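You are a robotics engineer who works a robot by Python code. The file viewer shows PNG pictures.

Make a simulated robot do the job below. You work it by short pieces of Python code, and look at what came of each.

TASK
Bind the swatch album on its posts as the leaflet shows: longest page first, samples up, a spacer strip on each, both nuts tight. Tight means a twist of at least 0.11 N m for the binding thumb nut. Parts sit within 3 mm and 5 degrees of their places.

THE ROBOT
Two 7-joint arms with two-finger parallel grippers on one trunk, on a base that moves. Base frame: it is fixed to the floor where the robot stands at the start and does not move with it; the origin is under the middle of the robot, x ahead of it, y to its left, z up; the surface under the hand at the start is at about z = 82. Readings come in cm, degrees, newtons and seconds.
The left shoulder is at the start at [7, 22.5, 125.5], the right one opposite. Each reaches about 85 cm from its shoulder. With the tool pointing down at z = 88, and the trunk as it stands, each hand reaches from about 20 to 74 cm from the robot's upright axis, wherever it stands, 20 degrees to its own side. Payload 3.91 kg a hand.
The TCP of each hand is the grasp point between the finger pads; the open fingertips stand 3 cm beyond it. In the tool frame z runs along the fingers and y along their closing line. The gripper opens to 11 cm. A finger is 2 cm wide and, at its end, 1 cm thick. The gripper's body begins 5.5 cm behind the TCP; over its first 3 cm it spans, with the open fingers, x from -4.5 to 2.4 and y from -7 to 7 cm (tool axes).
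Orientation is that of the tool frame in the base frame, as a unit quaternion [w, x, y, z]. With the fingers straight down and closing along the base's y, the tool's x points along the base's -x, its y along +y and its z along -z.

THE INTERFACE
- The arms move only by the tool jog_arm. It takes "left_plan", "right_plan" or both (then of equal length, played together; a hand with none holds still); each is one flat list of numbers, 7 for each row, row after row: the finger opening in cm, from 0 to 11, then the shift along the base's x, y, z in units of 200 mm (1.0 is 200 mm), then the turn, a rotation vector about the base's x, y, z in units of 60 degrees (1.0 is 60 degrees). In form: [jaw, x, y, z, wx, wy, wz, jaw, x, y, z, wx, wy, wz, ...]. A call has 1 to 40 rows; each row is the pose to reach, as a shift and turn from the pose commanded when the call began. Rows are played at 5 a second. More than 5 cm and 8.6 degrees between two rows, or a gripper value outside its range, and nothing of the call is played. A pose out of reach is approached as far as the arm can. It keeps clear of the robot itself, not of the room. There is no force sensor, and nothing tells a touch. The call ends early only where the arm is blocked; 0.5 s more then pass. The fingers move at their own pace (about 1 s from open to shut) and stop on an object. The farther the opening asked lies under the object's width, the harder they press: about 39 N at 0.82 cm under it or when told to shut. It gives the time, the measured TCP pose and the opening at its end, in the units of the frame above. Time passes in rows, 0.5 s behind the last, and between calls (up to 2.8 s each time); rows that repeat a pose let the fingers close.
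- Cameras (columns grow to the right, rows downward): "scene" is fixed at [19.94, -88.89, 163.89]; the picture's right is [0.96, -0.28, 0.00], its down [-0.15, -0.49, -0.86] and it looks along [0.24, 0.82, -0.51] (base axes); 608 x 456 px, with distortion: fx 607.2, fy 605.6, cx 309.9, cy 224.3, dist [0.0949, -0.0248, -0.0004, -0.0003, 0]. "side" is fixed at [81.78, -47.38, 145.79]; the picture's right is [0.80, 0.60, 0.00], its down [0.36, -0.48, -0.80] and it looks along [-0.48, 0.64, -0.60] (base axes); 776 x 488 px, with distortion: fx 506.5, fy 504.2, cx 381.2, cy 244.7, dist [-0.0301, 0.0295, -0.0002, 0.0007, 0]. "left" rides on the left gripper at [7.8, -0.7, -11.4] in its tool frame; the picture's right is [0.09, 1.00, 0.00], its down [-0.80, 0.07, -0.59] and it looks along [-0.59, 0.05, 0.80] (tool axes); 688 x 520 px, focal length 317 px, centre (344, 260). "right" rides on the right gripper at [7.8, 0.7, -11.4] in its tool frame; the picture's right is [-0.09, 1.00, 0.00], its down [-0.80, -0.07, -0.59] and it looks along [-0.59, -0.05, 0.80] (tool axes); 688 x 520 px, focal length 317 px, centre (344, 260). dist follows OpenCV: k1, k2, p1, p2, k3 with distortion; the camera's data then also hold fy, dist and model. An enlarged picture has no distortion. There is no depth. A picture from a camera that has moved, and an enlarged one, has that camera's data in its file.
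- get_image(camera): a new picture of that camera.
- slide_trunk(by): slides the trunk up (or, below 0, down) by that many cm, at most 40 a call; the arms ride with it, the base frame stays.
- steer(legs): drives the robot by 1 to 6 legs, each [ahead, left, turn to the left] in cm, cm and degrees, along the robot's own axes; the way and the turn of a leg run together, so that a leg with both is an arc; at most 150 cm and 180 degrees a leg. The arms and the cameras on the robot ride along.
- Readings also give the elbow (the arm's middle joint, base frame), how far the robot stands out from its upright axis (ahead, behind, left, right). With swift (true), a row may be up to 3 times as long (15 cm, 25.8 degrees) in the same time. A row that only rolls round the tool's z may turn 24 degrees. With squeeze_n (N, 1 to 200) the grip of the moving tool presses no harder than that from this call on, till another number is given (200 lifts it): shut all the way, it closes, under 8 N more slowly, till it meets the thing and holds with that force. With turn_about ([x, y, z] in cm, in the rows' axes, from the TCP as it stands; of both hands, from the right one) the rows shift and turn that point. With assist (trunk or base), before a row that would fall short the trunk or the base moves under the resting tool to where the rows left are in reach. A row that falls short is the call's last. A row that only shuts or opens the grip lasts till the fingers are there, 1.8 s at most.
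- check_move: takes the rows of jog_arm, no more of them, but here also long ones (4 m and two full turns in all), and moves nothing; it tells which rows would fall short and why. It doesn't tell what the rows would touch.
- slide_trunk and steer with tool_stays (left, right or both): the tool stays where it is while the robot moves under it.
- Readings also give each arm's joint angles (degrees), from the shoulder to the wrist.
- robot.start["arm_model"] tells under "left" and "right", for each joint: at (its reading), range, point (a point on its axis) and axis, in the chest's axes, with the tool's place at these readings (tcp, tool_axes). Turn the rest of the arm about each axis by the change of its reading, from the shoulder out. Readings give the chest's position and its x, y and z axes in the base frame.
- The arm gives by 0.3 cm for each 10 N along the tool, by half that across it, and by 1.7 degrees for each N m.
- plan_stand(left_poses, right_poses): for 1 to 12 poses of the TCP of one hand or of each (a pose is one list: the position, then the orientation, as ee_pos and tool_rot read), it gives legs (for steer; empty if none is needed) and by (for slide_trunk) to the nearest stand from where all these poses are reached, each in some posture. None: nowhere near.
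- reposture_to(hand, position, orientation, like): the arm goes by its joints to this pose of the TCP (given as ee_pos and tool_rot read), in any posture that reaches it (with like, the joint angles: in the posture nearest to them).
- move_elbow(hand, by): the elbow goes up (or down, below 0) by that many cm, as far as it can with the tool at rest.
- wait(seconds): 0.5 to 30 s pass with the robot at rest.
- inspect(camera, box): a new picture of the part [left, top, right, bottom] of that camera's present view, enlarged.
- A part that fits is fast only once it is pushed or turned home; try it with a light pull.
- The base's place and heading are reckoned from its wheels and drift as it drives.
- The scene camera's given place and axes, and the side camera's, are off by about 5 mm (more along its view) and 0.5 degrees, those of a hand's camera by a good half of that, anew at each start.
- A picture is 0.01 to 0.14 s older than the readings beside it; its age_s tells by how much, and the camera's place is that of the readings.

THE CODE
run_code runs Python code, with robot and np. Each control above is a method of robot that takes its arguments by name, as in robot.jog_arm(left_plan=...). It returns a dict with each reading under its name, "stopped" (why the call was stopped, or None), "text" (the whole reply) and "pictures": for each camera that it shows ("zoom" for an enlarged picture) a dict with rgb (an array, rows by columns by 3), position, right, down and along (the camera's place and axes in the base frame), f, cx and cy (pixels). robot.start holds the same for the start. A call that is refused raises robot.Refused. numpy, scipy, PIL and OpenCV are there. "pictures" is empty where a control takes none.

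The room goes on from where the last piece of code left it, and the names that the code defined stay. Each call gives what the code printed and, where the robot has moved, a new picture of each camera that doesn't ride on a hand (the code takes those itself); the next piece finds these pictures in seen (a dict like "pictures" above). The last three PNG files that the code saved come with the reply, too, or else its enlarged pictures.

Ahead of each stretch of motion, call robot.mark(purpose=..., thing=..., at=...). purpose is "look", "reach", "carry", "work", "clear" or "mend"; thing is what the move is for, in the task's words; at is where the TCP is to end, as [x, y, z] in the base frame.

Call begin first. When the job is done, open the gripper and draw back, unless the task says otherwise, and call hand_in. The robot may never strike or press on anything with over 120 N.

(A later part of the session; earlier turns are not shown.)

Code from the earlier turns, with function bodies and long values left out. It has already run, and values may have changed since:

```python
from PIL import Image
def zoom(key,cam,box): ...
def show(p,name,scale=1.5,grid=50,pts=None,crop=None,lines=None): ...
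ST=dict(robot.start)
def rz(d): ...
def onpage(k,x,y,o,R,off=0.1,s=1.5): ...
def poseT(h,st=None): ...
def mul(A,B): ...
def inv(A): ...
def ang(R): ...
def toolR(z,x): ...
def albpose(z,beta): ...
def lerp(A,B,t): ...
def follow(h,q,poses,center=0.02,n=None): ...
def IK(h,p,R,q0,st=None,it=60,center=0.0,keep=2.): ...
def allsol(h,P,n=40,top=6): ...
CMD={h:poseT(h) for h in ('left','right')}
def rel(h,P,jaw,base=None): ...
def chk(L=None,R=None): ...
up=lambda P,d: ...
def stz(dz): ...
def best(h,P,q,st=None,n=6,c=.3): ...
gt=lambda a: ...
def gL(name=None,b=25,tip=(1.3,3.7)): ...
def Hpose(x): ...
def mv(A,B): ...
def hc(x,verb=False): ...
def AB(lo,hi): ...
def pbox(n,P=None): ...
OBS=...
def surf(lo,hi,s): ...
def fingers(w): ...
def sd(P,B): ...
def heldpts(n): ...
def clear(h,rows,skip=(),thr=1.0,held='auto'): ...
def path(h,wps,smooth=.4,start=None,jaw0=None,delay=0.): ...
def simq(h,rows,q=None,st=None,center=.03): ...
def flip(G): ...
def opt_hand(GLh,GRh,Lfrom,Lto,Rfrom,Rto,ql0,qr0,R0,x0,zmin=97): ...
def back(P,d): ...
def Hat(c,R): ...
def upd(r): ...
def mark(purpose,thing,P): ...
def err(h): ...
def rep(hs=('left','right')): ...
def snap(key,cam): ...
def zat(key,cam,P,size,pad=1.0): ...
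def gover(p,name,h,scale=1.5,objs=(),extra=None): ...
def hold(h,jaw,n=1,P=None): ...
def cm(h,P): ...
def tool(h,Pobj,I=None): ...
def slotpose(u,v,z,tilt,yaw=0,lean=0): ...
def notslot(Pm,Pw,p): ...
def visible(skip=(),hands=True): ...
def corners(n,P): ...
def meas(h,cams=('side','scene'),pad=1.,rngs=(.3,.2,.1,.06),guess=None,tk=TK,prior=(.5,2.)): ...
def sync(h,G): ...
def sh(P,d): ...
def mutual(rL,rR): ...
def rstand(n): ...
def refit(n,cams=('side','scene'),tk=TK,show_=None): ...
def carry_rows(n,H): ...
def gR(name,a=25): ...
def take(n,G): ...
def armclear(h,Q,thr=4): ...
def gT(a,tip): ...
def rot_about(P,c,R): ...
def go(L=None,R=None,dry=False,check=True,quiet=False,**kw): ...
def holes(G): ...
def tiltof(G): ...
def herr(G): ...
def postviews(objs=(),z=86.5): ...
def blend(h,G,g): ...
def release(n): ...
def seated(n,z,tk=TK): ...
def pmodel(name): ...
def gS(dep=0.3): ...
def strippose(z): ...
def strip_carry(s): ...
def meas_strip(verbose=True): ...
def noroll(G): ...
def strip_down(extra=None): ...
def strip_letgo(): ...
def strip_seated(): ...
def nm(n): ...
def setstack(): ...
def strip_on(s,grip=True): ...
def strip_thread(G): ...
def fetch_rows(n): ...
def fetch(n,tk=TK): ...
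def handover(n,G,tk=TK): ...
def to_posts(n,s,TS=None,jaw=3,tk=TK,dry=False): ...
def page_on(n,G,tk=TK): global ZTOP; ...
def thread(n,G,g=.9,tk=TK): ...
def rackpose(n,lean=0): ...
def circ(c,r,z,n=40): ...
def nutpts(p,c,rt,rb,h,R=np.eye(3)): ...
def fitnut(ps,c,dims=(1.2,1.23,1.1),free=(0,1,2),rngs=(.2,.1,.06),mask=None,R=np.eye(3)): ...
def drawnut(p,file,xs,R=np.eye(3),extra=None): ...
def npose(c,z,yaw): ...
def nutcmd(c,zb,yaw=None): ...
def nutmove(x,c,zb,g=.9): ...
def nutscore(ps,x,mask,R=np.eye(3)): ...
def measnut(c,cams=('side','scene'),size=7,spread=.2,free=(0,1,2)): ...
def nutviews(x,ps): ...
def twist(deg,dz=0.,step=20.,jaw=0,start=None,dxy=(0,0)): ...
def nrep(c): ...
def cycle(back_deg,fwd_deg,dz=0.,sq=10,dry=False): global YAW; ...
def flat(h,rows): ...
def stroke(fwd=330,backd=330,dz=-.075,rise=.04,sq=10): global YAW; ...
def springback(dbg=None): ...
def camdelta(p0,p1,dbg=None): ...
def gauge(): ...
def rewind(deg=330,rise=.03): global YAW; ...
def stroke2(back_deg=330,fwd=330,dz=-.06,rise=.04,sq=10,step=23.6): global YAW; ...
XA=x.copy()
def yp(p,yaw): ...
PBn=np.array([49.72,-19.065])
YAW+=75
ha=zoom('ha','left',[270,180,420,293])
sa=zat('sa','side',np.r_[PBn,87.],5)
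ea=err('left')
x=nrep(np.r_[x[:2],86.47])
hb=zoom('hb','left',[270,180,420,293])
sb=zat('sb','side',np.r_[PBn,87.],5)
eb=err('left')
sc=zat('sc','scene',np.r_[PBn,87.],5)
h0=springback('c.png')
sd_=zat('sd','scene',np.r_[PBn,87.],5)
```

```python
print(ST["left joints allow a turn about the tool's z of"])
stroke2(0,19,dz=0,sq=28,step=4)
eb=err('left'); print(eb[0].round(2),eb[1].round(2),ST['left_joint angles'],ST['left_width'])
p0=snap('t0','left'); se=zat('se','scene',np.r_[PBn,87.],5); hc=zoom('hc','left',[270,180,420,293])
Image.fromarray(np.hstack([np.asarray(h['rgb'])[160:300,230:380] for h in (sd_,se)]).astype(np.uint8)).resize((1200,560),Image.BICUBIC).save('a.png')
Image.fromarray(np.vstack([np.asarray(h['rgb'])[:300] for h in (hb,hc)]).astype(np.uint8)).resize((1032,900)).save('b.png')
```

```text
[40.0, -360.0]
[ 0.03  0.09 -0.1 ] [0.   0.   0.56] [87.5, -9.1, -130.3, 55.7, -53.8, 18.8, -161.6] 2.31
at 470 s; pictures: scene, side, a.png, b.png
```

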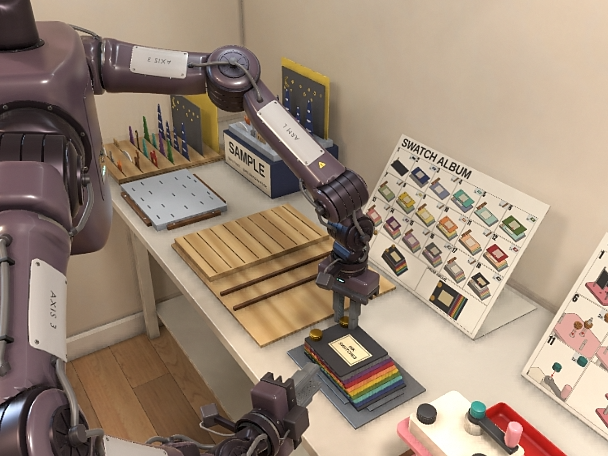

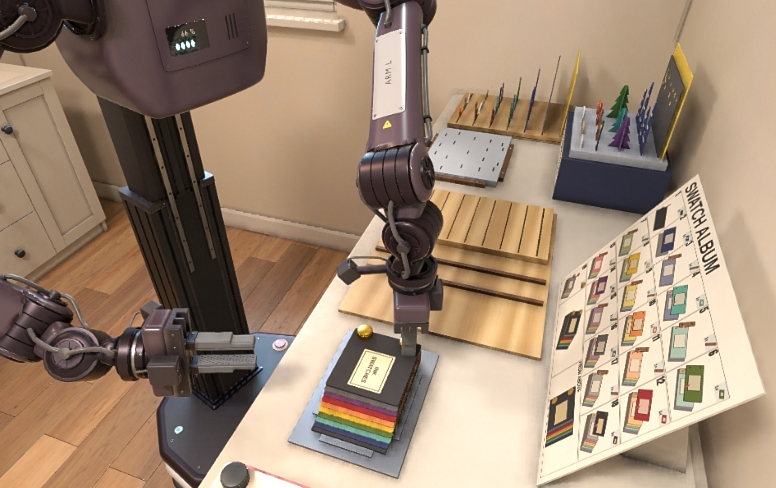

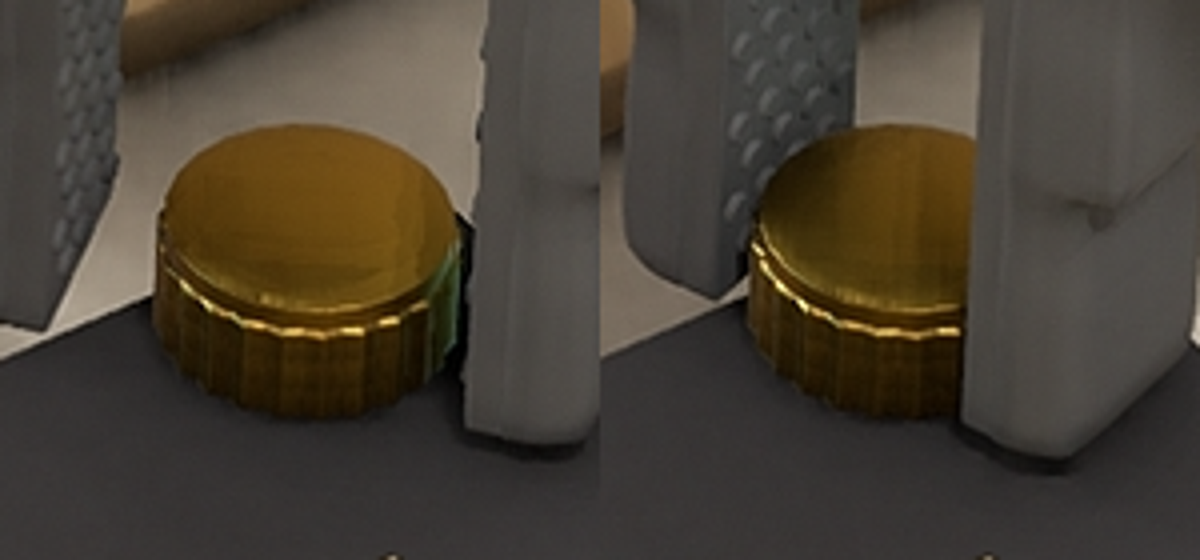

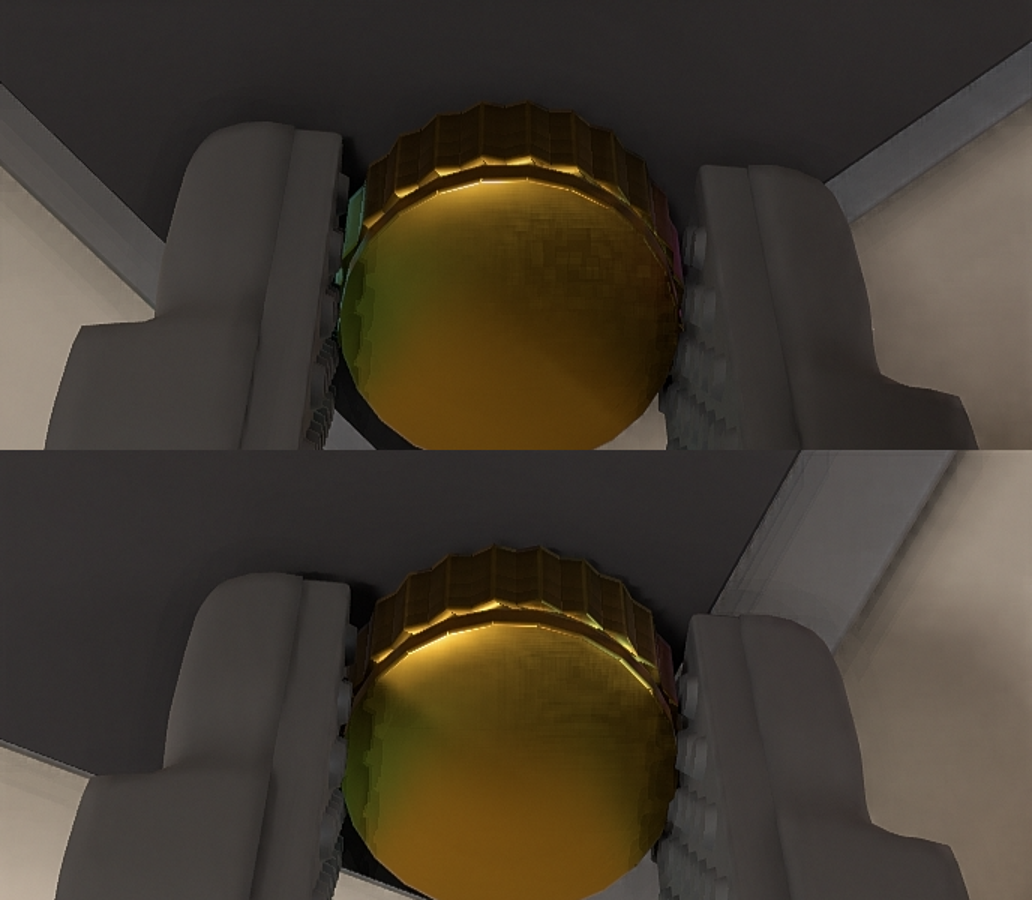

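```python
h0=springback('c.png')
```

```text
w 2.31 j7 -161.6 -162.1 yaw err 0.56 0.09
  hand moved [-0.073  0.084  0.003] turned [ 0.066  0.063 -0.443] pts 12381 18733
  twist ~ 0.261 N m
at 470 s; pictures: scene, side, c.png
```

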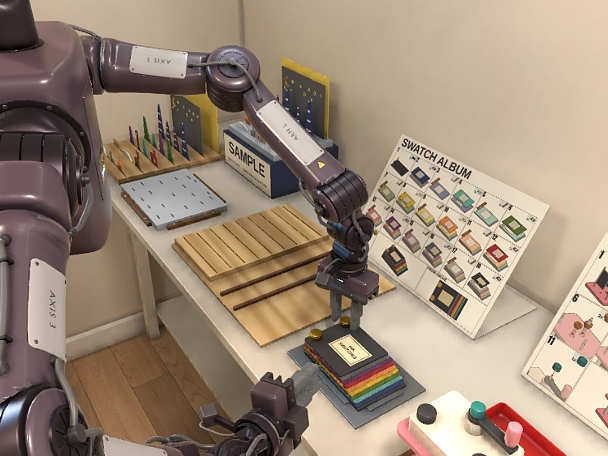

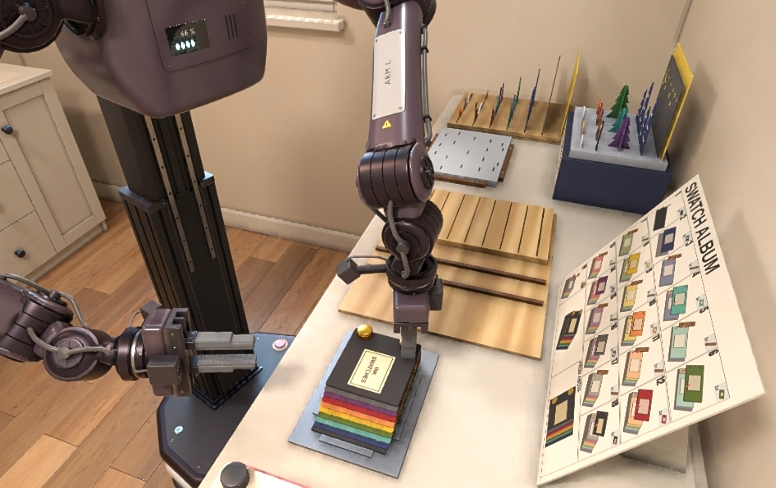

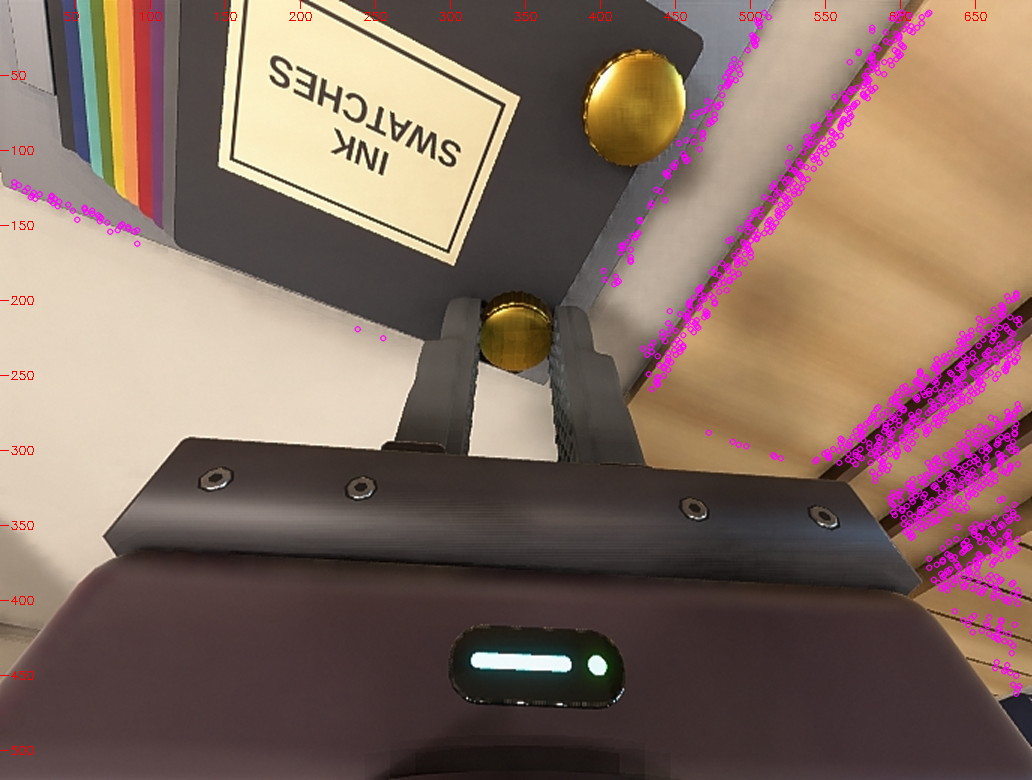

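```python
OBS['nutB']=(np.array([49.72,-19.08,87.0]),np.eye(3),np.array([1.0,1.0,.6]))
c0=CMD['left']; PF=yp([42,-2,102],YAW+50)
rL=path('left',[(up(c0,4),4,8),(PF,6,15,40)],smooth=.4)
print(len(rL),clear('left',rL,thr=1.2),mutual(rL,hold('right',2.2))); Q=simq('left',rL); print(armclear('left',Q))
mark('clear','binding thumb nut',PF); go(L=rL)
xa,_=measnut(XA); xb,_=measnut(np.r_[PBn,86.47]); print(xa[:3].round(2),xb[:3].round(2))
P=albpose(86.16,0); box=np.array([[38,-38,82],[54,-38,82],[38,-16,87],[54,-16,87]])
for c,f in (('side','a.png'),('scene','b.png')): show(zat('f'+c,c,box,10,pad=.3),f,1.5,grid=0)
show(zat('fr','right',np.array([[41,-19,84.5],[41,-33,84.5],[50,-19,87]]),10),'c.png',1.5,grid=0)
```

```text
12 {('fing', 'stack'): (0.64, 0), ('fing', 'nutB'): (0.44, 0)} {'hands': (12.2, 0)}
 sim left 12 rows; end [ 103.   32. -115.  114.  -69.    3. -105.] min margin [67. 14. 16. 30. 15. 95. 10.] err 0.0
{}
left at [ 42.14  -2.   102.08] err [0.14 0.   0.08] [-0.06 -0.15  0.15] w 5.99 q [ 103.   32. -115.  114.  -69.    2. -104.]
t 473.0 chest [0.49, 0.01, 133.53] stopped None
  nut [(95, np.int64(122), [42.69, -18.98, 86.47]), (95, np.int64(122), [42.69, -18.98, 86.47]), (95, np.int64(122), [42.69, -18.98, 86.47])]
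  nut [(107, np.int64(128), [49.7, -19.07, 86.46]), (107, np.int64(128), [49.69, -19.07, 86.47]), (107, np.int64(128), [49.69, -19.07, 86.47])]
[ 42.69 -18.98  86.47] [ 49.7  -19.07  86.46]
at 473 s; pictures: scene, side, a.png, b.png, c.png
```

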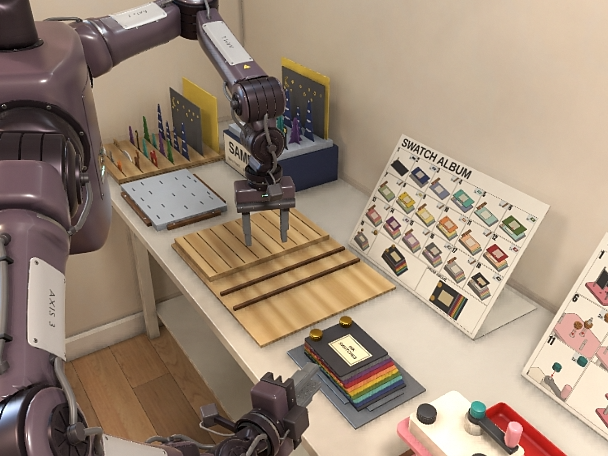

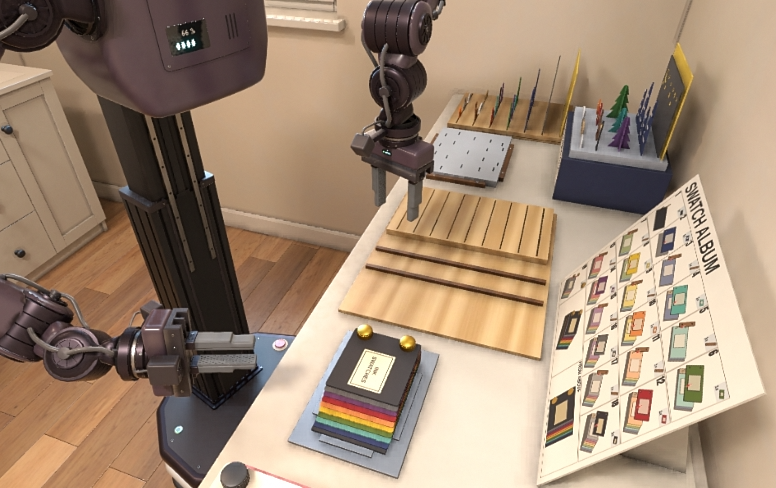

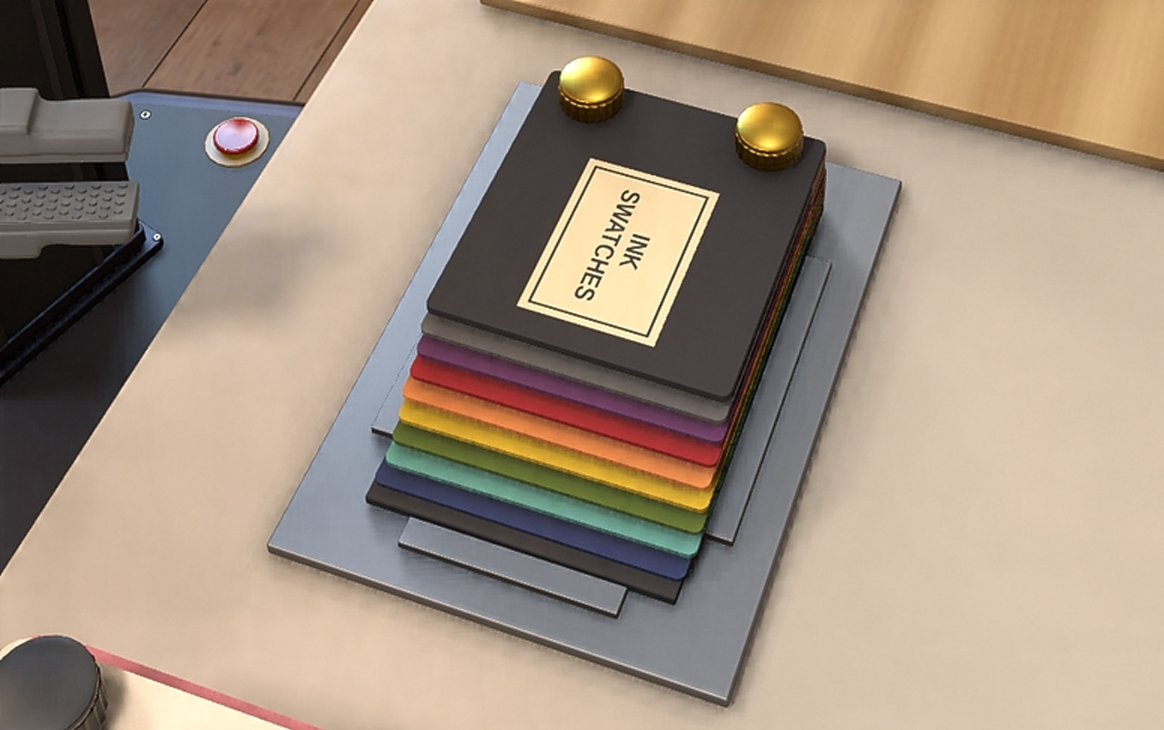

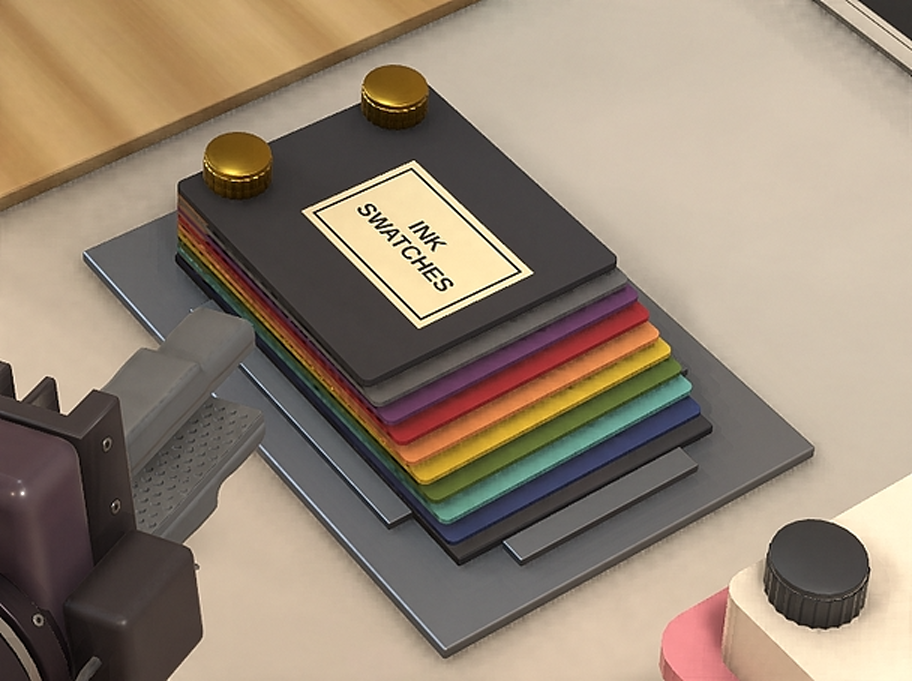

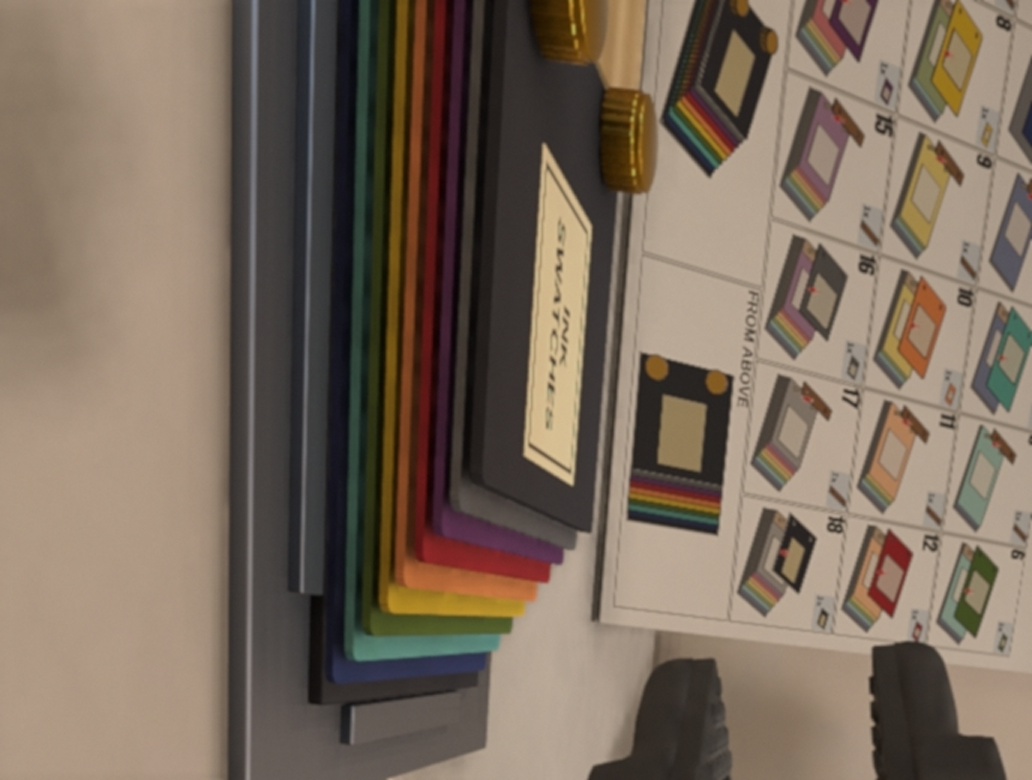

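Request:
hand_in()

```text
Handed in.
```

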